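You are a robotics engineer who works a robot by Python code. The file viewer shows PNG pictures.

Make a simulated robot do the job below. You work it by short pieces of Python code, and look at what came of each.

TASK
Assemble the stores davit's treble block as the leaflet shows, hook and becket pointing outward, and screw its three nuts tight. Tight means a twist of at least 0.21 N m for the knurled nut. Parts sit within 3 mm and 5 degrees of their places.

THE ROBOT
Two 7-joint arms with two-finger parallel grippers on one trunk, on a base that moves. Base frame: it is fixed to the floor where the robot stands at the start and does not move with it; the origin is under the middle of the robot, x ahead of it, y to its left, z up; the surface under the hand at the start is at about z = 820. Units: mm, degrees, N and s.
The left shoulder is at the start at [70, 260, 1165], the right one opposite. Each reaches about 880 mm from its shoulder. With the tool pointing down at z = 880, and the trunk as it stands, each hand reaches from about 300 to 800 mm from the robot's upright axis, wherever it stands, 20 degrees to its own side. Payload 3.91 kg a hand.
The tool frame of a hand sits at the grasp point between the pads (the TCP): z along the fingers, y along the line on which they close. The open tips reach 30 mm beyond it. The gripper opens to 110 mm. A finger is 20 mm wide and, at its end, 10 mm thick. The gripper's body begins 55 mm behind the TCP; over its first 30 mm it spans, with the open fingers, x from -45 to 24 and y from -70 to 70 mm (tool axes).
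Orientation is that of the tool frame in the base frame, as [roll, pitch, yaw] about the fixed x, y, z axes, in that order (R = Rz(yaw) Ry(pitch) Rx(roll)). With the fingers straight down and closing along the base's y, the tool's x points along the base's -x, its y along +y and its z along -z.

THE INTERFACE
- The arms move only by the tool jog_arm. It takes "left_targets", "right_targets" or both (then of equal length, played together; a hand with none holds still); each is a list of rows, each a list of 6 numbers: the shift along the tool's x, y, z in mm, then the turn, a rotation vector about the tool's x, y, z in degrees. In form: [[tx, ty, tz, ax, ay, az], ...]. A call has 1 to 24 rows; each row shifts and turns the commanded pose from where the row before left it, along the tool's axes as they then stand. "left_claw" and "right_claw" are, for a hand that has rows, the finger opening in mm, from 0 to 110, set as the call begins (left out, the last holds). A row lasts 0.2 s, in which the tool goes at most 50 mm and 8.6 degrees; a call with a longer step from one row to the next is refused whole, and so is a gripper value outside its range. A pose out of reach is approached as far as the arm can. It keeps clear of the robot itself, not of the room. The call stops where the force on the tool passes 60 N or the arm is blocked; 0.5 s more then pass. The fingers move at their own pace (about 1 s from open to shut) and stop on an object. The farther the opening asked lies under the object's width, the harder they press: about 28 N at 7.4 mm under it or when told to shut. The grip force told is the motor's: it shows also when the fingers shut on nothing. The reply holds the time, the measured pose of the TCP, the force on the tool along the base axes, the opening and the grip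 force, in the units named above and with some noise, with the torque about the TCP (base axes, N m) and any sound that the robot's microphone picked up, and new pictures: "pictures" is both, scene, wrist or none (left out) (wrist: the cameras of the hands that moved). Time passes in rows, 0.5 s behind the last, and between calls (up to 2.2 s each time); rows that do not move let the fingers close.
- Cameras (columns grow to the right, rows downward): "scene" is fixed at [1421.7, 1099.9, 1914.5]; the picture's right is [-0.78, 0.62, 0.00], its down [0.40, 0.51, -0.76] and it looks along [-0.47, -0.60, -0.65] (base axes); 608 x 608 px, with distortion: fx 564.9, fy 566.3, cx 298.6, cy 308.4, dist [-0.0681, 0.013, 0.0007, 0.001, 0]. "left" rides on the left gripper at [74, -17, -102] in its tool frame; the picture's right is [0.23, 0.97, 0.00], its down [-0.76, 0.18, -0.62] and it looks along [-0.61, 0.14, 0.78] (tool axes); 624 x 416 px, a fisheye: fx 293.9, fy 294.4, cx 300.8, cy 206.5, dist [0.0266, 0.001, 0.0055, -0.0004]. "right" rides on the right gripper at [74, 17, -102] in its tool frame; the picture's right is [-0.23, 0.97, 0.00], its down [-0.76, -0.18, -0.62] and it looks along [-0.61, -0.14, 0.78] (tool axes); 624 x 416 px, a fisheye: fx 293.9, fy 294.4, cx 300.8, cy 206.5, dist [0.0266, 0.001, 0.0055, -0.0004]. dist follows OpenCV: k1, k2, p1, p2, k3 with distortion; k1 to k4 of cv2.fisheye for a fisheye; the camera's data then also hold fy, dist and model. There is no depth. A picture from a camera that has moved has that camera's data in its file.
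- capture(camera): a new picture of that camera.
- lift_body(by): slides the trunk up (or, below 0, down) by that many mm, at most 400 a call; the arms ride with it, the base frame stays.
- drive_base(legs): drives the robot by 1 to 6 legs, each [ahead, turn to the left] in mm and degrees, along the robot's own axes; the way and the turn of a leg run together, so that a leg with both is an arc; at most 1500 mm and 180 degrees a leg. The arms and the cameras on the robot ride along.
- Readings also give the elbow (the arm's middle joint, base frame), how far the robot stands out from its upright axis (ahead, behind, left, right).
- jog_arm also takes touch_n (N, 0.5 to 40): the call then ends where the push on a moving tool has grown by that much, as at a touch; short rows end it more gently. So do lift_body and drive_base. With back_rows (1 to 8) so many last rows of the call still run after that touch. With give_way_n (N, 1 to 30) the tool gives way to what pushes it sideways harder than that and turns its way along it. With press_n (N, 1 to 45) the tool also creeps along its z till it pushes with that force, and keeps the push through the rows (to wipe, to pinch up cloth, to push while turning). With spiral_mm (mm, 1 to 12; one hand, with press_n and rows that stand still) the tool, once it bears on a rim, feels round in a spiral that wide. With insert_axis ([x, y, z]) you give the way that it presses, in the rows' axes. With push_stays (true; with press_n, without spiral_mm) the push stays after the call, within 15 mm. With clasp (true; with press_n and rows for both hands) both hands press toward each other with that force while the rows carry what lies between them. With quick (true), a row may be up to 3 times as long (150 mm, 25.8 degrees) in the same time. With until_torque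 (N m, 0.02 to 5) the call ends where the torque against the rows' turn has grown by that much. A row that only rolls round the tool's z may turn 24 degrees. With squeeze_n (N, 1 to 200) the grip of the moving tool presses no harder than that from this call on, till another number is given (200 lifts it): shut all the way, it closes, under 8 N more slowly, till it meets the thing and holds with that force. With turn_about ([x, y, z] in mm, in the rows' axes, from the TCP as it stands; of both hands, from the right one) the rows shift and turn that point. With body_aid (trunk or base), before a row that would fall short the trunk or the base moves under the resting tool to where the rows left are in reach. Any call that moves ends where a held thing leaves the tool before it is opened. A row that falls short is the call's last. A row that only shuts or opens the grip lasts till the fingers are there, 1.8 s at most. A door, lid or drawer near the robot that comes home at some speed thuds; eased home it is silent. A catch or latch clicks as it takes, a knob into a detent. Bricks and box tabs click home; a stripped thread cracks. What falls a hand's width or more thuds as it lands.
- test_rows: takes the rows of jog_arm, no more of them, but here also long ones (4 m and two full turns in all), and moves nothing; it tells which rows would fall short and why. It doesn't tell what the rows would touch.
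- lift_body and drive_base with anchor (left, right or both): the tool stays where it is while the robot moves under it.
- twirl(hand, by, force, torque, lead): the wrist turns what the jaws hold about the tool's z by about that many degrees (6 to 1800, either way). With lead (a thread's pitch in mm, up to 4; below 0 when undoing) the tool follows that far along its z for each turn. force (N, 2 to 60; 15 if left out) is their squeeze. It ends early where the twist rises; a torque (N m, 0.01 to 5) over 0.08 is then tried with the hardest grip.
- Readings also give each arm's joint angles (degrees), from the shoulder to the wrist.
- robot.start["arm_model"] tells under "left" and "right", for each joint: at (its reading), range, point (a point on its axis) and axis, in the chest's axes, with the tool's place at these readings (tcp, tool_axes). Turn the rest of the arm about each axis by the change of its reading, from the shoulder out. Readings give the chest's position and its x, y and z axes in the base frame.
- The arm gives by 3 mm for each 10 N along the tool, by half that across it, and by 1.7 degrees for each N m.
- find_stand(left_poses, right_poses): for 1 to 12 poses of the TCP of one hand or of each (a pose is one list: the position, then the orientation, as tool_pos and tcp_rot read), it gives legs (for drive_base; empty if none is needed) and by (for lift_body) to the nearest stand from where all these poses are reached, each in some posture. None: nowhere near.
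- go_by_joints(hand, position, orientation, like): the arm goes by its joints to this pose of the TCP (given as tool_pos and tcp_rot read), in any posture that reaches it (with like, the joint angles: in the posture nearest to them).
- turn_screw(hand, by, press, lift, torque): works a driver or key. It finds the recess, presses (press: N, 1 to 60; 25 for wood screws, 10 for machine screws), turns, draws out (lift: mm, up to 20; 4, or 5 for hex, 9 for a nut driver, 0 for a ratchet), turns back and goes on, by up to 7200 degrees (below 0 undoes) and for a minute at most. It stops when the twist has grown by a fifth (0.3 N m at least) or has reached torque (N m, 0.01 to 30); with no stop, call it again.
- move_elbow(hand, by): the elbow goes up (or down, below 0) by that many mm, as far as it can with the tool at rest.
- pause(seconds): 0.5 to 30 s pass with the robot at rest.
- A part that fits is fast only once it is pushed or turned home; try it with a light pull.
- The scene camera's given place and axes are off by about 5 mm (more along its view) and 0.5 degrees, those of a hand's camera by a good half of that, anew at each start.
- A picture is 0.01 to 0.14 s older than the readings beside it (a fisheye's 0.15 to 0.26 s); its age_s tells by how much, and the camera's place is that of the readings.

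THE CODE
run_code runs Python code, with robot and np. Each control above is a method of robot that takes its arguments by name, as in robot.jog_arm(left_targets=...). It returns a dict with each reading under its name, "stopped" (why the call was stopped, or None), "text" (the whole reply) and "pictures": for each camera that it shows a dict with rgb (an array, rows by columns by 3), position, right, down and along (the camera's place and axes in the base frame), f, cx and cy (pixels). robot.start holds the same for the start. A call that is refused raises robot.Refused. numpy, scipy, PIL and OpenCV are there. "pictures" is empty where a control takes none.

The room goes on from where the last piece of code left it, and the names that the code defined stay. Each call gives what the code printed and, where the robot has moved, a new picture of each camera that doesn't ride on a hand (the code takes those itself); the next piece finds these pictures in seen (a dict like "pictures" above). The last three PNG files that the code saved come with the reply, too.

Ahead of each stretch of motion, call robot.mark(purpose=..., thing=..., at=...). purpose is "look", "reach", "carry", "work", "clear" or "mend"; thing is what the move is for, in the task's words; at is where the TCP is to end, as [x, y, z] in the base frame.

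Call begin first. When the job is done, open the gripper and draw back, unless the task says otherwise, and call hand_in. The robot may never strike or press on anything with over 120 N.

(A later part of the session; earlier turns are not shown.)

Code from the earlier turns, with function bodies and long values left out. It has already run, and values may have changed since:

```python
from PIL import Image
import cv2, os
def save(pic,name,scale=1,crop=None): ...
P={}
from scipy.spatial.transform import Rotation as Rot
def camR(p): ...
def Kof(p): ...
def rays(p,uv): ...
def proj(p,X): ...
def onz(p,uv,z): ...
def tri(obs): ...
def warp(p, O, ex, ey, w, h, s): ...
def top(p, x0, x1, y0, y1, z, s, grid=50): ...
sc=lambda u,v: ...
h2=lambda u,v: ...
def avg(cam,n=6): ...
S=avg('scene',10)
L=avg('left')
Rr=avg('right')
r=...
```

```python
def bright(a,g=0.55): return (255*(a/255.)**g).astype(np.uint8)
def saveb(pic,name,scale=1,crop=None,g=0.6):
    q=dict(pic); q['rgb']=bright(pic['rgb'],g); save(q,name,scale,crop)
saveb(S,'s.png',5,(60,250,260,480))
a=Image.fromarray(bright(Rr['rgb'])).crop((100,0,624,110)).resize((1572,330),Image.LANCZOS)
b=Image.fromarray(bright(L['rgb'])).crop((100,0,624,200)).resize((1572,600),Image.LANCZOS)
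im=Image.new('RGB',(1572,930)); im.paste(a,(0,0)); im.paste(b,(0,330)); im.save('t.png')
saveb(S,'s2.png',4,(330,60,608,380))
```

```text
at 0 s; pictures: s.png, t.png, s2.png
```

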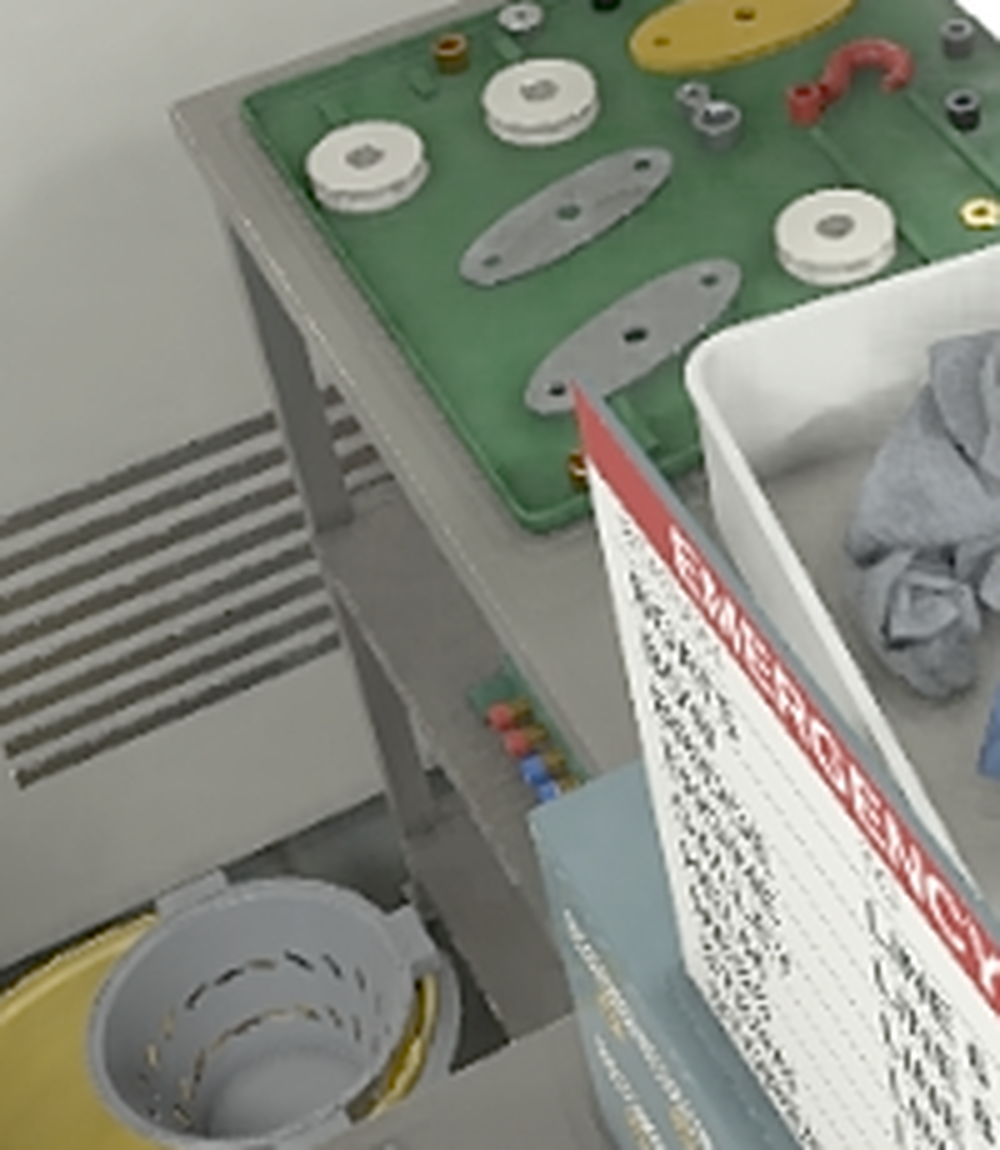

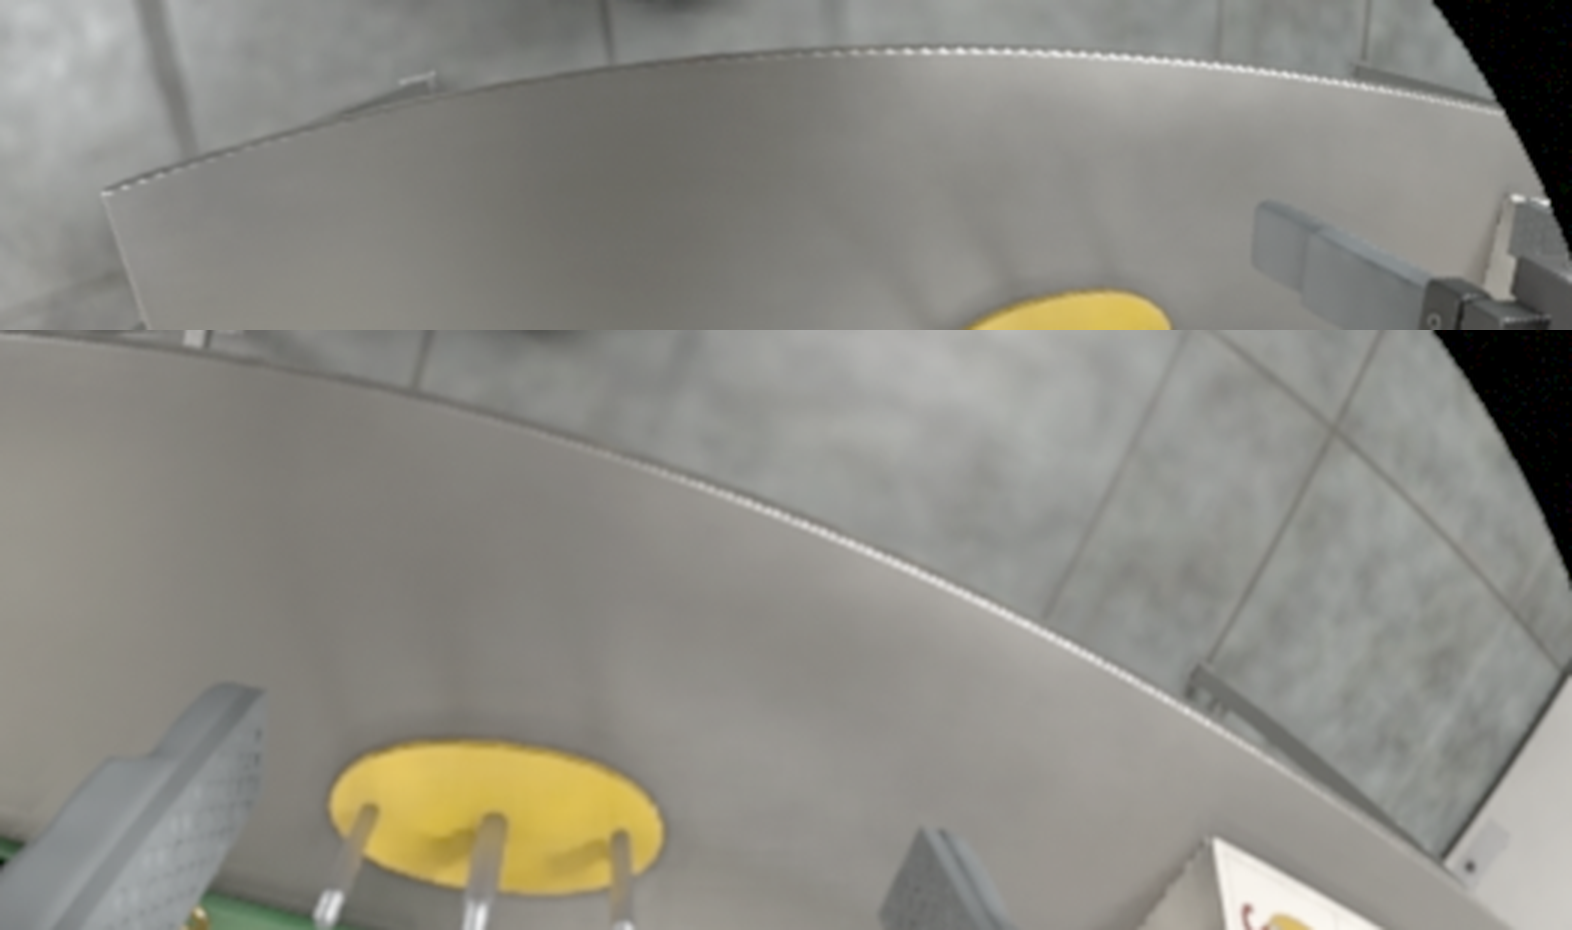

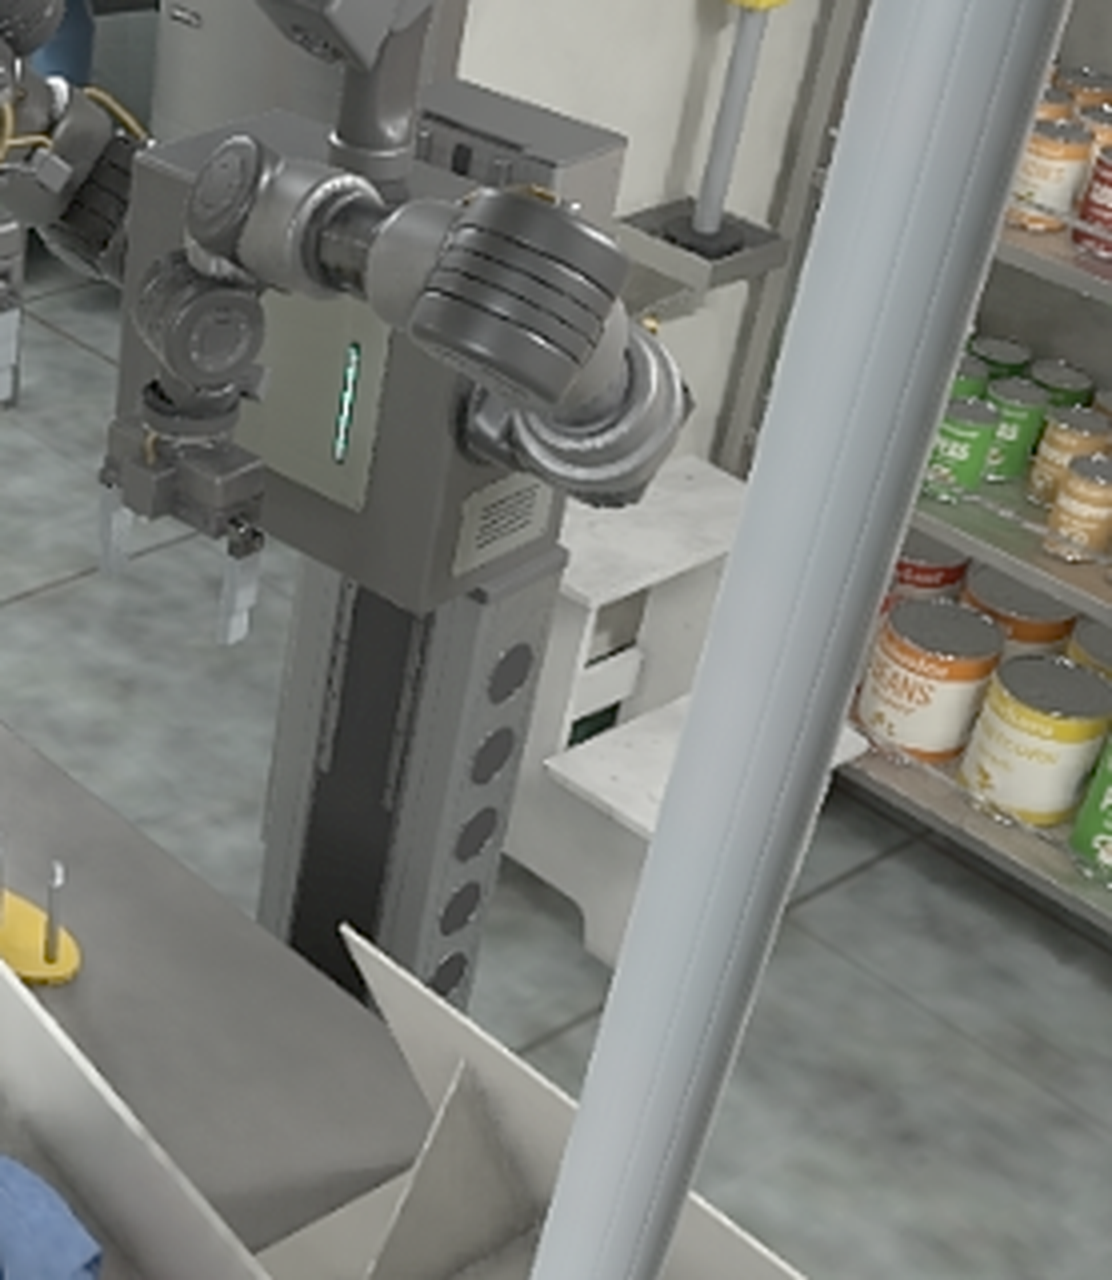

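```python
from scipy.spatial.transform import Slerp
from scipy.interpolate import PchipInterpolator
from scipy.optimize import least_squares
AM=robot.start['arm_model']
st=dict(robot.start)
def upd(r):
    for k,v in r.items():
        if k not in('pictures','text'): st[k]=v
    return r
def RR(rpy): return Rot.from_euler('xyz',rpy,degrees=True).as_matrix()
def pose(h): return np.array(st[h+'_tool_pos'],float),RR(st[h+'_tcp_rot'])
R0=np.diag([-1.,1,-1])
def Rz(a): return Rot.from_euler('z',a,degrees=True).as_matrix()
def Ry(a): return Rot.from_euler('y',a,degrees=True).as_matrix()
def Rx(a): return Rot.from_euler('x',a,degrees=True).as_matrix()
def ori(yaw=0,tilt=0,side=0): return Rz(yaw)@Ry(-tilt)@Rx(side)@R0   # tilt>0: fingers lean forward
def rpy(R): return Rot.from_matrix(R).as_euler('xyz',degrees=True).tolist()
def fk(h,q):
    m=AM[h]; R=np.eye(3); t=np.zeros(3); pts=[]
    for i in range(7):
        a=np.array(m['axis'][i]); a=a/np.linalg.norm(a); p=np.array(m['point'][i])
        pts.append(R@p+t)
        Ri=Rot.from_rotvec(a*np.radians(q[i]-m['at'][i])).as_matrix()
        t=t+R@(p-Ri@p); R=R@Ri
    return R@np.array(m['tcp'])+t, R@np.array(m['tool_axes']).T, np.array(pts)
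def ik(h,p,R,chest,head,q0=None,margin=3):
    m=AM[h]; rg=np.array(m['range']); lo=rg[:,0]+margin; hi=rg[:,1]-margin
    if q0 is None: q0=m['at']
    q0=np.clip(q0,lo+.01,hi-.01); B=Rz(head); pl=B.T@(np.array(p)-chest); Rl=B.T@R
    def f(q):
        a,b,_=fk(h,q); return np.r_[a-pl,200*Rot.from_matrix(b.T@Rl).as_rotvec(),0.003*(q-q0)]
    s=least_squares(f,q0,bounds=(lo,hi),max_nfev=60)
    return s.x,np.linalg.norm(s.fun[:6]),fk(h,s.x)[2]@B.T+chest
def torows(p0,Rs0,ps,Rs):
    rows=[]; p,R=p0,Rs0
    for a,b in zip(ps,Rs):
        rows.append(np.r_[R.T@(a-p),np.degrees(Rot.from_matrix(R.T@b).as_rotvec())].tolist()); p,R=a,b
    return rows
def plan(p0,Ra,wps,v=42,w=7.5,n=None,ease=True):
    P_=[np.array(p0,float)]+[np.array(a[0],float) for a in wps]; Q=[Ra]
    for a in wps: Q.append(Q[-1] if a[1] is None else a[1])
    c=[0]
    for i in range(1,len(P_)):
        c.append(c[-1]+max(np.linalg.norm(P_[i]-P_[i-1])/v,np.degrees(Rot.from_matrix(Q[i-1].T@Q[i]).magnitude())/w,1e-3))
    c=np.array(c); fp=PchipInterpolator(c,np.array(P_)) ; fr=Slerp(c,Rot.from_matrix(np.array(Q)))
    N=n or max(1,int(np.ceil(c[-1]))+(1 if ease and c[-1]>1 else 0))
    while True:
        wt=np.ones(N)
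        if ease and N>2: wt[0]=wt[-1]=0.5
        s=np.clip(np.cumsum(wt)/wt.sum()*c[-1],0,c[-1])
        rows=torows(P_[0],Ra,fp(s),fr(s).as_matrix()); A=np.array(rows)
        if np.linalg.norm(A[:,:3],axis=1).max()<=49.5 and np.linalg.norm(A[:,3:],axis=1).max()<=8.5: return rows
        N+=1
def brief(r,h):
    print(h,'t',r['time_s'],'pos',r[h+'_tool_pos'],'rot',r[h+'_tcp_rot'],'F',r[h+'_wrist_force'],'M',r[h+'_moment'],'w',r[h+'_gripper_width'],'g',r[h+'_finger_force'],'q',r[h+'_joint angles'],'STOP:',r['stopped'])
def go(h,wps,claw=None,v=42,w=7.5,hold=0,test=False,n=None,ease=True,verbose=False,**kw):
    p,R=pose(h); rows=plan(p,R,wps,v,w,n,ease)+[[0]*6]*hold
    if test:
        t=robot.test_rows(**{h+'_targets':rows[:24]}); print(len(rows),t['text']); return t
    for i in range(0,len(rows),24):
        a={h+'_targets':rows[i:i+24]}
        if claw is not None and i==0: a[h+'_claw']=claw
        r=upd(robot.jog_arm(**a,**kw))
        if r['stopped']: break
    brief(r,h)
    if verbose: print(r['text'])
    return r
for h in ['left','right']: print(fk(h,AM[h]['at'])[:2])
go('left',[([310,470,1085],ori(5,8)),([385,715,1068],ori(8,38))],test=True)
ch=np.array([220,0,1100.])
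for p in [(512,103,850),(612,-56,840),(695,-294,840),(850,-300,840),(975,-305,840),(915,-55,840),(1000,20,840)]:
    for y in [-90,-45,0,45,90,135,180]:
        q,e,pts=ik('right',p,ori(y),ch,0); print(p,y,q.round(),round(e,1))
```

```text
(array([365.3, 126.7, -75.9]), array([[-1., -0.,  0.],
       [-0.,  1., -0.],
       [-0., -0., -1.]]))
(array([ 363.7, -130.2,   10.3]), array([[-1., -0.,  0.],
       [-0.,  1.,  0.],
       [ 0.,  0., -1.]]))
16 left hand would fall short: row 4, 5, 6, 7, 8, 9, 10, 11, 12, 13, 14, 15, 16 (row 4: joint 3, 4 at its end (1 is at the shoulder); short by 40.0 mm and 1.0 degrees; another posture of the arm reaches the last pose; with body_aid the robot looks for a place from which the rows are in reach)
(512, 103, 850) -90 [ 98. -20. -93. 110. -81.   5. -50.] 2.3
(512, 103, 850) -45 [ 98. -20. -93. 110. -81.   5. -95.] 2.2
(512, 103, 850) 0 [  98.  -20.  -93.  110.  -81.    5. -140.] 2.2
(512, 103, 850) 45 [ 113.  -20. -104.  119.  -60.    4. -169.] 33.6
(512, 103, 850) 90 [ 105.  -20.  -93.  141.  -81.  -15. -169.] 138.8
(512, 103, 850) 135 [ 107.  -20.  -92.  141.  -81.  -15. -169.] 274.2
(512, 103, 850) 180 [ 167.  -20.  -76.  141.  -38.    8. -169.] 417.4
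(612, -56, 840) -90 [ 100.    7. -101.  121.  -76.    3.  -67.] 0.0
(612, -56, 840) -45 [ 101.    7. -103.  121.  -75.    4. -112.] 0.0
(612, -56, 840) 0 [ 102.    7. -104.  121.  -73.    4. -157.] 0.0
(612, -56, 840) 45 [ 103.   -1. -103.  135.  -81.   -8. -169.] 67.2
(612, -56, 840) 90 [ 108.  -20. -118.  141.  -81.  -26. -169.] 149.5
(612, -56, 840) 135 [ 101.  -20. -144.  141.  -81.  -73. -169.] 263.2
(612, -56, 840) 180 [ 105.  -20. -144.  141.  -81.  -87. -169.] 387.1
(695, -294, 840) -90 [ 102.   43. -108.  115.  -78.    4. -109.] 0.0
(695, -294, 840) -45 [ 104.   42. -110.  115.  -76.    5. -154.] 0.0
(695, -294, 840) 0 [ 123.   23. -144.  126.  -50.   -1. -169.] 60.4
(695, -294, 840) 45 [ 109.   12. -133.  141.  -81.  -28. -169.] 139.6
(695, -294, 840) 90 [ 107.  -11. -144.  141.  -81.  -35. -169.] 212.7
(695, -294, 840) 135 [ 107.  -20. -144.  141.  -81.  -36. -169.] 317.2
(695, -294, 840) 180 [ 109.  -20. -144.  141.  -81.  -46. -169.] 444.6
(850, -300, 840) -90 [ 101.   26. -115.   68.  -75.   16. -138.] 0.0
(850, -300, 840) -45 [ 111.   20. -141.   75.  -51.   29. -169.] 0.0
(850, -300, 840) 0 [ 118.   17. -144.   99.  -48.    6. -169.] 114.9
(850, -300, 840) 45 [ 111.    6. -144.  126.  -74.  -38. -169.] 212.5
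(850, -300, 840) 90 [ 113.   -3. -144.  141.  -81.  -47. -169.] 277.6
(850, -300, 840) 135 [ 115.  -19. -144.  141.  -81.  -42. -169.] 369.2
(850, -300, 840) 180 [ 117.  -20. -144.  141.  -81.  -50. -169.] 479.4
(975, -305, 840) -90 [  95.    5. -144.   23.  -59.   48. -147.] 27.9
(975, -305, 840) -45 [ 103.   12. -144.   47.  -45.   37. -169.] 47.8
(975, -305, 840) 0 [ 110.   15. -144.   73.  -39.   16. -169.] 158.7
(975, -305, 840) 45 [ 111.    5. -144.  104.  -65.  -31. -169.] 274.1
(975, -305, 840) 90 [ 108.    3. -144.  122.  -81.  -55. -169.] 347.1
(975, -305, 840) 135 [ 119.  -11. -144.  141.  -81.  -50. -169.] 436.8
(975, -305, 840) 180 [ 122.  -20. -144.  141.  -81.  -51. -169.] 533.1
(915, -55, 840) -90 [  97.  -17. -144.   27.  -61.   51. -124.] 9.5
(915, -55, 840) -45 [  97.  -17. -144.   27.  -60.   51. -169.] 9.5
(915, -55, 840) 0 [ 110.   -7. -144.   67.  -33.   31. -169.] 73.5
(915, -55, 840) 45 [ 119.  -13. -144.   89.  -35.    8. -169.] 196.4
(915, -55, 840) 90 [ 109.  -20. -144.  122.  -81.  -54. -169.] 288.0
(915, -55, 840) 135 [ 115.  -20. -144.  135.  -81.  -66. -169.] 360.3
(915, -55, 840) 180 [ 120.  -20. -144.  141.  -81.  -76. -169.] 456.5
(1000, 20, 840) -90 [  94.  -19. -144.   20.  -46.   45. -114.] 74.3
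(1000, 20, 840) -45 [  94.  -19. -144.   20.  -46.   45. -159.] 74.3
(1000, 20, 840) 0 [ 102.  -13. -144.   44.  -28.   37. -169.] 109.3
(1000, 20, 840) 45 [  84.   -7. -144.    5.   39.   88. -169.] 179.9
(1000, 20, 840) 90 [ 120.  -20. -144.   94.  -39.  -17. -169.] 345.7
(1000, 20, 840) 135 [ 110.  -20. -144.  120.  -81.  -71. -169.] 412.4
(1000, 20, 840) 180 [ 115.  -20. -144.  127.  -81.  -81. -169.] 500.6
at 0 s; pictures: scene
```

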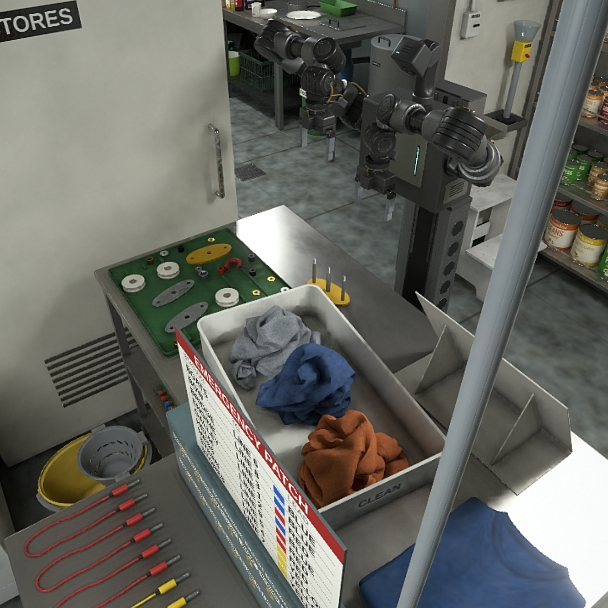

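```python
import time
CAM={'left':np.array([74,-17,-102.]),'right':np.array([74,17,-102.])}
CR={}
for h,p in [('left',L),('right',Rr)]:
    pp,R=pose(h); CR[h]=R.T@camR(p); print(R.T@(p['position']-pp)); print(CR[h].T)
def vcam(h,p,R):
    q={k:v for k,v in L.items() if k!='rgb'}; q['position']=p+R@CAM[h]; M=R@CR[h]
    q['right'],q['down'],q['along']=M.T; return q
def track(h,wps,chest,head,q0,p0,Ra):
    rows=plan(p0,Ra,wps); p,R=p0.copy(),Ra.copy(); q=np.array(q0,float); worst=0; out=[]
    for r in rows:
        p=p+R@np.array(r[:3]); R=R@Rot.from_rotvec(np.radians(r[3:])).as_matrix()
        q,e,pts=ik(h,p,R,chest,head,q); worst=max(worst,e); out.append((q,pts))
    return worst,out
LC=np.array([515,690,958.]); Ln=np.array([-0.87,0.065,0.49]); Ln/=np.linalg.norm(Ln)
vd=CR['left']@np.array([0,np.sin(np.radians(-17)),np.cos(np.radians(17))])  # view dir in tool
chest=np.array(st['chest position'])
p0,Ra=pose('left')
for off in [(0,0),(20,0),(20,15),(0,15)]:
  n=Rz(off[0])@Ry(off[1])@Ln
  cam=LC+260*n
  Rb=Rot.align_vectors([-n],[Ra@vd])[0].as_matrix()@Ra
  for roll in [0,-30,-60,-90,-120]:
    R=Rot.from_rotvec(-n*np.radians(roll)).as_matrix()@Rb
    p=cam-R@CAM['left']
    t=robot.test_rows(left_targets=plan(p0,Ra,[(p,R)])[:24])
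    print(off,roll,p.round(),R[:,2],t['text'][:170])
```

```text
[  72.63  -16.89 -103.13]
[[ 0.22  0.97  0.  ]
 [-0.76  0.18 -0.62]
 [-0.61  0.14  0.78]]
[  73.3   17.3 -101.9]
[[-0.23  0.97  0.  ]
 [-0.76 -0.18 -0.62]
 [-0.61 -0.14  0.78]]
(0, 0) 0 [ 412.  706. 1053.] [ 0.63 -0.13 -0.77] left hand would fall short: row 4, 5, 6, 7, 8, 9, 10, 11, 12, 13, 14, 15 (row 4: joint 4, 5, 7 at its end (1 is at the shoulder); short by 3.0 mm and 0.0 degrees; another
(0, 0) -30 [ 409.  721. 1046.] [ 0.66 -0.3  -0.69] left hand would fall short: row 5, 6, 7, 8, 9, 10, 11, 12, 13, 14, 15, 16 (row 5: joint 4, 5, 7 at its end (1 is at the shoulder); short by 14.0 mm and 1.0 degrees; anoth
(0, 0) -60 [ 402.  730. 1033.] [ 0.73 -0.41 -0.55] left hand would fall short: row 6, 7, 8, 9, 10, 11, 12, 13, 14, 15, 16 (row 6: joint 4, 5, 7 at its end (1 is at the shoulder); short by 32.0 mm and 3.0 degrees; another 
(0, 0) -90 [ 394.  731. 1018.] [ 0.82 -0.42 -0.38] left hand would fall short: row 6, 7, 8, 9, 10, 11, 12, 13, 14, 15, 16 (row 6: joint 4, 7 at its end (1 is at the shoulder); short by 8.0 mm and 1.0 degrees; another post
(0, 0) -120 [ 386.  723. 1005.] [ 0.91 -0.34 -0.23] left hand would fall short: row 8, 9, 10, 11, 12, 13, 14, 15 (row 8: joint 7 at its end (1 is at the shoulder); short by 14.0 mm and 2.0 degrees; another posture of the a
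(20, 0) 0 [ 416.  661. 1054.] [ 0.6   0.19 -0.78] left hand would fall short: row 5, 6, 7, 8, 9, 10, 11, 12, 13, 14 (row 5: joint 4, 7 at its end (1 is at the shoulder); short by 22.0 mm and 2.0 degrees; another posture 
(20, 0) -30 [ 409.  676. 1051.] [ 0.67  0.01 -0.74] left hand would fall short: row 6, 7, 8, 9, 10, 11, 12, 13, 14, 15 (row 6: joint 4, 7 at its end (1 is at the shoulder); short by 38.0 mm and 3.0 degrees; another posture
(20, 0) -60 [ 400.  687. 1040.] [ 0.77 -0.11 -0.63] left hand would fall short: row 5, 7, 8, 9, 10, 11, 12, 13, 14, 15 (row 5: joint 3, 4 at its end (1 is at the shoulder); short by 29.0 mm and 4.0 degrees; another posture
(20, 0) -90 [ 391.  690. 1026.] [ 0.87 -0.14 -0.47] left hand would fall short: row 4, 5, 9, 10, 11, 12, 13, 14, 15 (row 4: joint 3, 4 at its end (1 is at the shoulder); short by 20.0 mm and 4.0 degrees; another posture of
(20, 0) -120 [ 385.  684. 1012.] [ 0.95 -0.07 -0.31] left hand would fall short: row 4, 5, 6, 13 (row 4: joint 3, 4 at its end (1 is at the shoulder); short by 8.0 mm and 2.0 degrees; another posture of the arm reaches the 
(20, 15) 0 [ 442.  670. 1077.] [ 0.39  0.12 -0.91] left hand would fall short: row 4, 5, 6, 7, 8, 9, 10, 11, 12, 13, 14, 15 (row 4: joint 5, 7 at its end (1 is at the shoulder); short by 7.0 mm and 0.0 degrees; another po
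(20, 15) -30 [ 435.  686. 1075.] [ 0.47 -0.06 -0.88] left hand would fall short: row 5, 6, 7, 8, 9, 10, 11, 12, 13, 14, 15 (row 5: joint 5, 7 at its end (1 is at the shoulder); short by 10.0 mm and 0.0 degrees; another post
(20, 15) -60 [ 424.  695. 1066.] [ 0.59 -0.17 -0.79] left hand would fall short: row 6, 7, 8, 9, 10, 11, 12, 13, 14, 15 (row 6: joint 5, 7 at its end (1 is at the shoulder); short by 7.0 mm and 1.0 degrees; another posture 
(20, 15) -90 [ 412.  697. 1054.] [ 0.73 -0.19 -0.66] left hand would fall short: row 8, 9, 10, 11, 12, 13, 14, 15 (row 8: joint 5, 7 at its end (1 is at the shoulder); short by 30.0 mm and 4.0 degrees; another posture of th
(20, 15) -120 [ 402.  690. 1042.] [ 0.84 -0.11 -0.52] every row is in reach
(0, 15) 0 [ 440.  706. 1077.] [ 0.41 -0.13 -0.9 ] left hand would fall short: row 4, 5, 6, 7, 8, 9, 10, 11, 12, 13, 14, 15 (row 4: joint 5, 7 at its end (1 is at the shoulder); short by 25.0 mm and 1.0 degrees; another p
(0, 15) -30 [ 435.  721. 1070.] [ 0.46 -0.3  -0.83] left hand would fall short: row 5, 6, 7, 8, 9, 10, 11, 12, 13, 14, 15, 16 (row 5: joint 5, 7 at its end (1 is at the shoulder); short by 30.0 mm and 2.0 degrees; another 
(0, 15) -60 [ 426.  730. 1060.] [ 0.57 -0.41 -0.72] left hand would fall short: row 6, 7, 8, 9, 10, 11, 12, 13, 14, 15, 16 (row 6: joint 5, 7 at its end (1 is at the shoulder); short by 39.0 mm and 4.0 degrees; another pos
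(0, 15) -90 [ 414.  731. 1047.] [ 0.7  -0.42 -0.58] left hand would fall short: row 7, 8, 9, 10, 11, 12, 13, 14, 15, 16 (row 7: joint 5, 7 at its end (1 is at the shoulder); short by 33.0 mm and 4.0 degrees; another postur
(0, 15) -120 [ 403.  723. 1037.] [ 0.82 -0.33 -0.46] left hand would fall short: row 10 (row 10: joint 7 at its end (1 is at the shoulder); short by 28.0 mm and 6.0 degrees; another posture of the arm reaches the last pose;
at 0 s; pictures: scene
```

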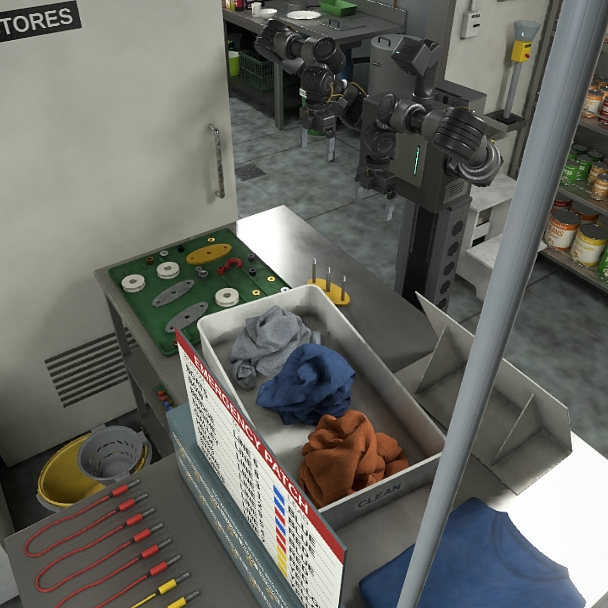

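```python
mask=np.zeros((416,624),np.uint8)
cv2.fillPoly(mask,[np.array([(35,2),(580,2),(620,70),(620,330),(530,350),(490,275),(450,205),(415,162),(390,195),(420,272),(270,250),(145,228),(190,150),(190,116),(165,116),(110,165),(70,205),(35,255),(2,300),(2,45)])],1)
Lr=np.array([-0.074,-0.997,0]); Lu=np.cross(Ln,Lr); print(Lu)
gi,gj=np.meshgrid(np.linspace(-205,205,42),np.linspace(145,-145,15))
G=LC+gi[...,None]*Lr+gj[...,None]*Lu
def cover(p,R):
    c=vcam('left',p,R); uv=proj(c,G.reshape(-1,3)).round().astype(int)
    ok=(uv[:,0]>=0)&(uv[:,0]<624)&(uv[:,1]>=0)&(uv[:,1]<416)
    o=np.zeros(len(uv),bool); o[ok]=mask[uv[ok,1],uv[ok,0]]>0
    return o.reshape(gi.shape)
def lookpose(cam,tgt,roll):
    n=cam-tgt; n/=np.linalg.norm(n)
    Rb=Rot.align_vectors([-n],[Ra@vd])[0].as_matrix()@Ra
    R=Rot.from_rotvec(-n*np.radians(roll)).as_matrix()@Rb
    return cam-R@CAM['left'],R
for cam,tg,roll in [(LC+250*Ln+70*Lr+40*Lu,LC+70*Lr+20*Lu,-120),(LC+240*Ln+50*Lr+40*Lu,LC+40*Lr+50*Lu,-170),(LC+230*Ln-40*Lr+40*Lu,LC-40*Lr+40*Lu,-175),(LC+230*Ln-40*Lr-30*Lu,LC-40*Lr-50*Lu,-175)]:
    p,R=lookpose(cam,tg,roll)
    t=robot.test_rows(left_targets=plan(p0,Ra,[(p,R)])[:24])
    tips=[(p+R@np.array([0,s*65,30])-LC)@Ln for s in(-1,1)]
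    print(cam.round(),p.round(),R[:,2],np.round(tips),len(plan(p0,Ra,[(p,R)])),t['text'][:200])
    for row in cover(p,R): print(''.join('#' if a else '.' for a in row))
```

```text
[ 0.49 -0.04  0.87]
[ 312.  635. 1115.] [ 402.  652. 1028.] [ 0.89 -0.33 -0.31] [102. 100.] 18 every row is in reach
.....#########################............
..............##################..........
.....................#############........
.....................###############......
..........############################....
............#############################.
.............#############################
..............############################
................##########################
.................#########################
..................########################
....................############.#########
.....................#######.....#########
......................######.....#########
.......................####......#########
[ 322.  654. 1110.] [ 417.  651. 1025.] [ 1.   -0.02 -0.09] [97. 80.] 24 every row is in reach
##########################################
##########################################
##########################################
##########################################
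##########################################
############....##########################
#########......###########################
######........###################....#####
###..........#####################.....###
...........########################......#
.....................###############......
..........................................
..........................................
..........................................
..........................................
[ 338.  743. 1105.] [ 428.  731. 1017.] [ 0.99 -0.02 -0.14] [85. 74.] 25 every row is in reach
.....................#####################
##########################################
##########################################
##########################################
##########################################
##########################################
#####...##################################
###.....##################....############
.......###################.......#########
......######################.......#######
.....########################........#####
........................................##
..........................................
..........................................
..........................................
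[ 303.  746. 1044.] [386. 734. 948.] [ 0.97 -0.02 -0.22] [87. 77.] 25 every row is in reach
..........................................
.......................................###
...................................#######
..............................############
........................##################
................##########################
##########################################
##########################################
##########################################
##########################################
######..##################################
###.....##################...#############
#......###################......##########
......#####################........#######
.....########################........#####
at 0 s; pictures: scene
```

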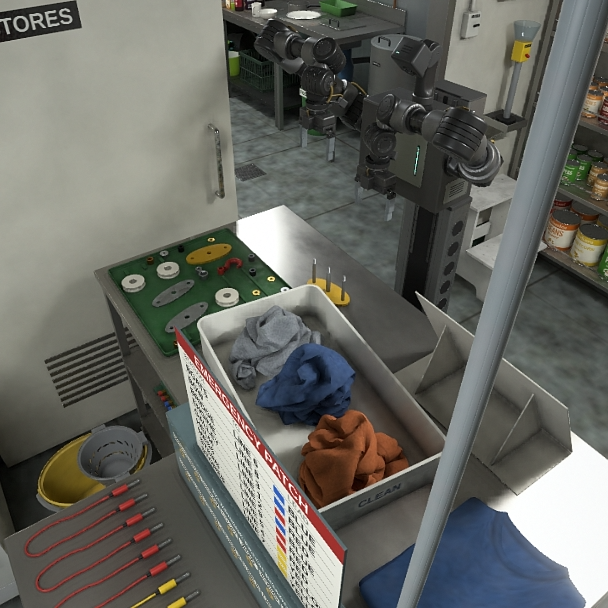

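```python
p,R=lookpose(LC+250*Ln+70*Lr+40*Lu,LC+70*Lr+20*Lu,-125)
robot.mark(purpose='look',thing='leaflet',at=p.tolist())
r=go('left',[(p,R)])
A1=avg('left',8)
save(A1,'l.png',2)
Image.fromarray(warp(A1,LC-230*Lr+170*Lu,Lr,-Lu,460,340,3)).save('t.png')
print(p,rpy(R))
```

```text
left t 4.3 pos [405.2, 649.3, 1023.0] rot [-112.1, -40.5, -94.4] F [-0.3, 0.2, 0.0] M [-0.01, -0.01, 0.06] w 110.0 g 0.1 q [127.3, 118.3, -111.8, 99.9, -41.3, 25.1, -162.5] STOP: None
[ 401.23  649.85 1025.95] [-112.2509072206111, -40.37210385301024, -94.08489570679627]
at 4 s; pictures: scene, l.png, t.png
```

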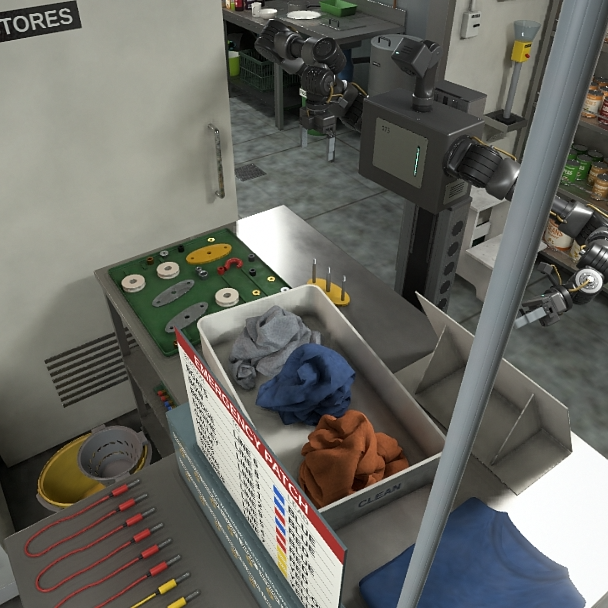

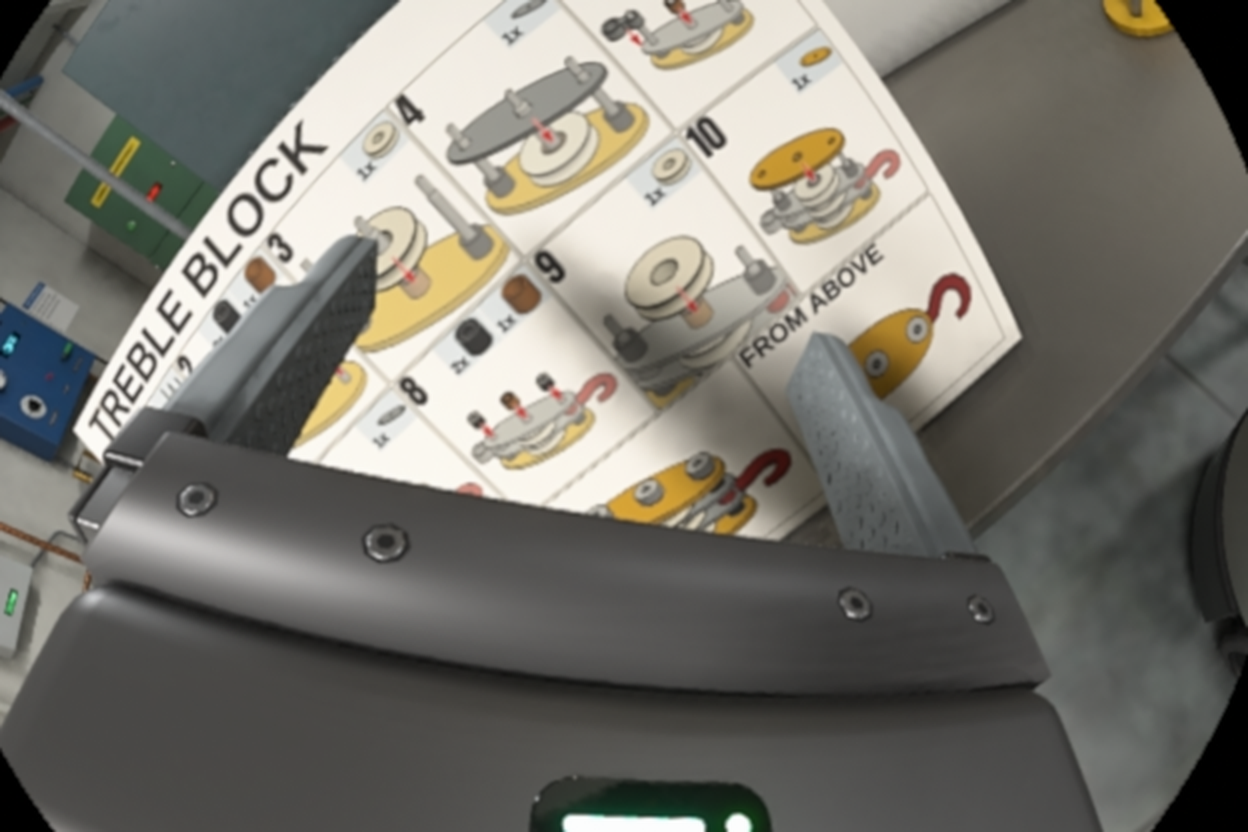

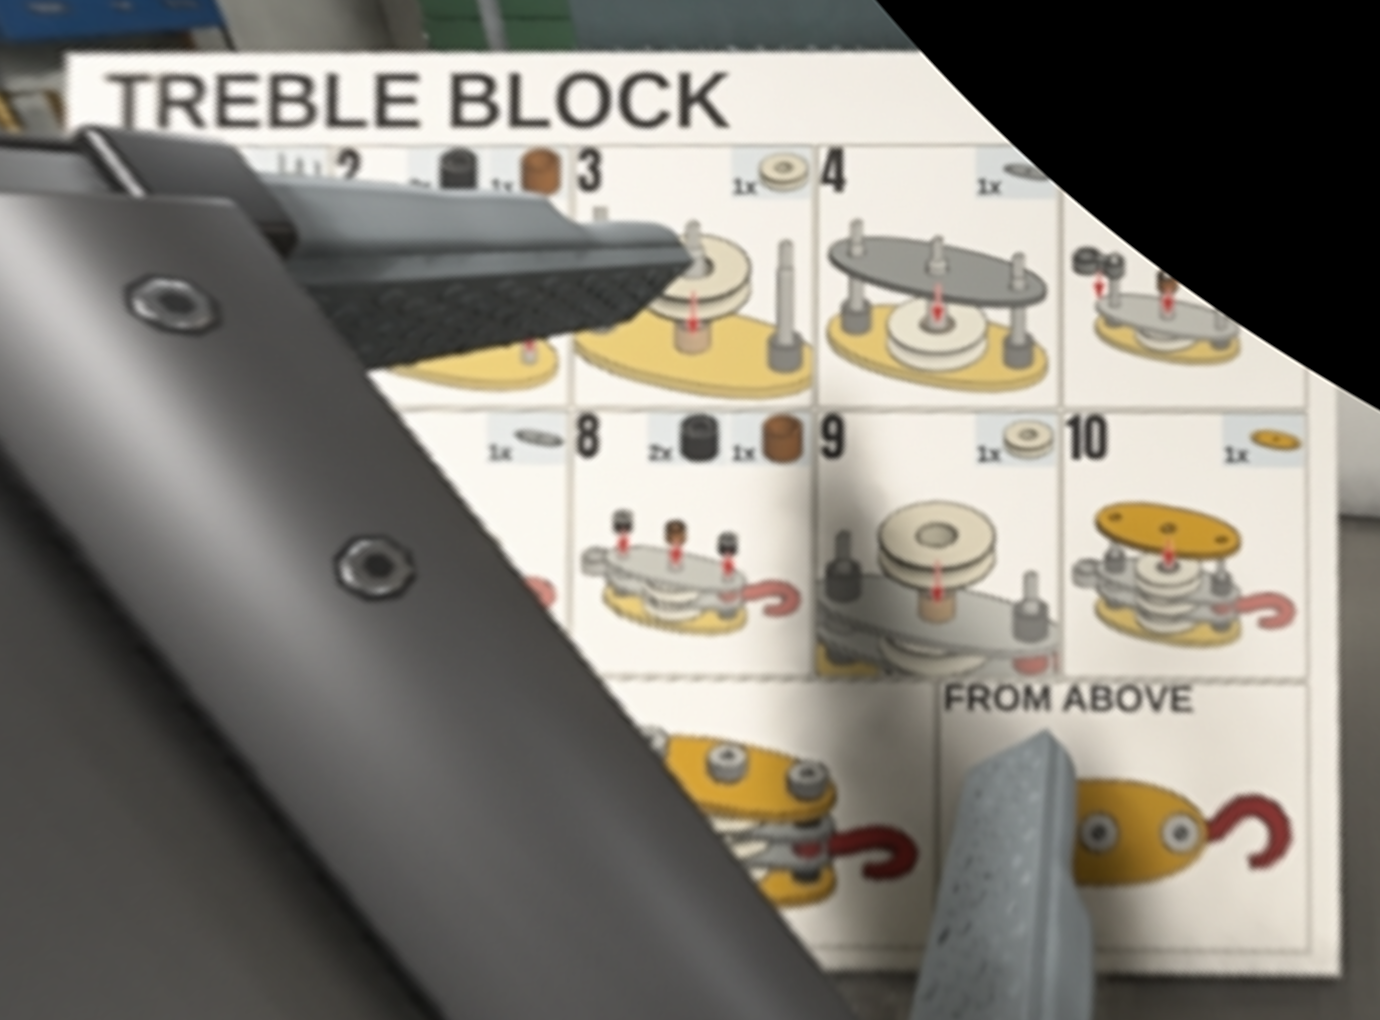

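```python
p1,R1=pose('left')
need=np.zeros(gi.shape,bool)
need|=(gi<-40)&(gj<115)&(gj>-135); need|=(gi>120)&(gj>45)&(gj<115); need|=(gi>85)&(gj<-80)&(gj>-115)&(gi<195)
best=[]
for d in [260,290,320]:
 for a in [-90,-45,0,45]:
  for b in [-40,0,40]:
   for tb in [-40,-20,0]:
    for ta in [-90,-45,0]:
     for roll in [-160,-175,-190,-205]:
      cam=LC+d*Ln+a*Lr+b*Lu
      p,R=lookpose(cam,LC+ta*Lr+tb*Lu,roll)
      best.append((cover(p,R)[need].mean()-d/1500,d,a,b,ta,tb,roll))
best.sort(reverse=True)
for b_ in best[:5]:
    _,d,a,b,ta,tb,roll=b_
    p,R=lookpose(LC+d*Ln+a*Lr+b*Lu,LC+ta*Lr+tb*Lu,roll)
    t=robot.test_rows(left_targets=plan(p1,R1,[(p,R)])[:24])
    print(b_,p.round(),R[:,2],t['text'][:200])
    for row in cover(p,R): print(''.join('#' if a else '.' for a in row))
```

```text
(np.float64(0.8266666666666667), 260, 0, -40, -90, 0, -175) [369. 741. 979.] [0.97 0.23 0.03] every row is in reach
#.........................................
###########...................###########.
##########################################
##########################################
##########################################
##########################################
##########################################
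##########################################
##########################################
######################.###################
#####################....#################
######################.....###############
#######################......#############
########################......############
................................##########
(np.float64(0.8186985391766268), 260, 0, 0, -90, 0, -175) [377. 739. 999.] [ 0.96  0.24 -0.11] every row is in reach
..........................................
####...........................########...
########################################..
##########################################
##########################################
##########################################
##########################################
##########################################
##########################################
######################..##################
#####################.....################
######################......##############
#######################.......############
########################.......###########
.................................#########
(np.float64(0.8147144754316069), 260, 0, 40, -90, 0, -175) [ 383.  737. 1022.] [ 0.93  0.26 -0.25] every row is in reach
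..........................................
..............................########....
########################################..
#########################################.
##########################################
##########################################
##########################################
##########################################
##########################################
######################..##################
#####################......###############
######################.......#############
#######################.......############
#########################.......##########
##################.#..............########
(np.float64(0.8147144754316069), 260, -45, 0, -90, 0, -175) [383. 763. 997.] [ 0.99  0.12 -0.13] every row is in reach
...............................###########
.......................###################
##########################################
##########################################
##########################################
##########################################
##########################################
##########################################
.#########################################
.#####################..##################
#####################......###############
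######################.......#############
########################.......###########
#########################........#########
...................................#######
(np.float64(0.810730411686587), 260, -45, 40, -90, 0, -175) [ 388.  761. 1019.] [ 0.95  0.13 -0.27] every row is in reach
...............................#########..
........................##################
##########################################
##########################################
##########################################
##########################################
##########################################
##########################################
.#########################################
.#####################...#################
#####################.......##############
#######################.......############
########################........##########
#########################.........########
#######.#...........................######
at 4 s; pictures: scene
```

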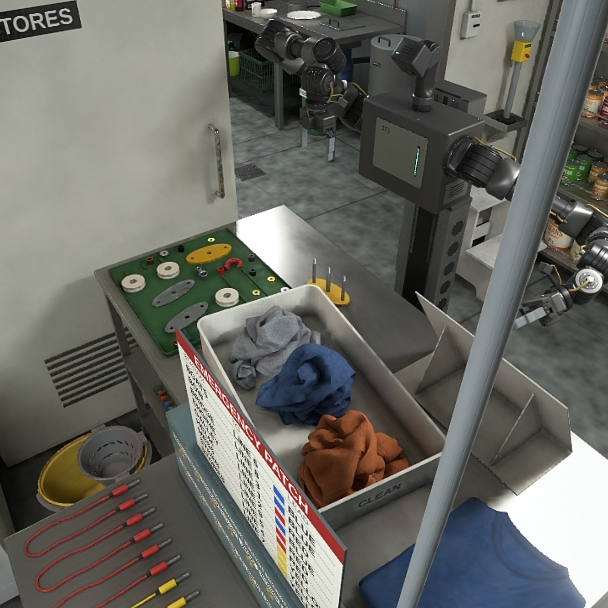

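```python
p,R=lookpose(LC+260*Ln-40*Lu,LC-90*Lr,-175)
robot.mark(purpose='look',thing='leaflet',at=p.tolist())
r=go('left',[(p,R)])
A2=avg('left',10)
save(A2,'l.png',2)
W=warp(A2,LC-220*Lr+160*Lu,Lr,-Lu,440,320,3.5)
Wb=cv2.GaussianBlur(W,(0,0),3.5); W2=cv2.addWeighted(W,2.0,Wb,-1.0,0)
Image.fromarray(W2).save('t.png')
print(p,rpy(R))
```

```text
left t 6.5 pos [368.3, 742.2, 977.0] rot [-83.9, -70.5, -82.3] F [0.7, 0.0, 0.3] M [-0.02, -0.02, 0.04] w 110.0 g 0.1 q [144.1, 138.5, -122.9, 99.6, -19.8, 8.2, -144.7] STOP: None
[369.27 740.62 978.66] [-84.05685241111111, -70.27108793141832, -82.51681779672757]
at 6 s; pictures: scene, l.png, t.png
```

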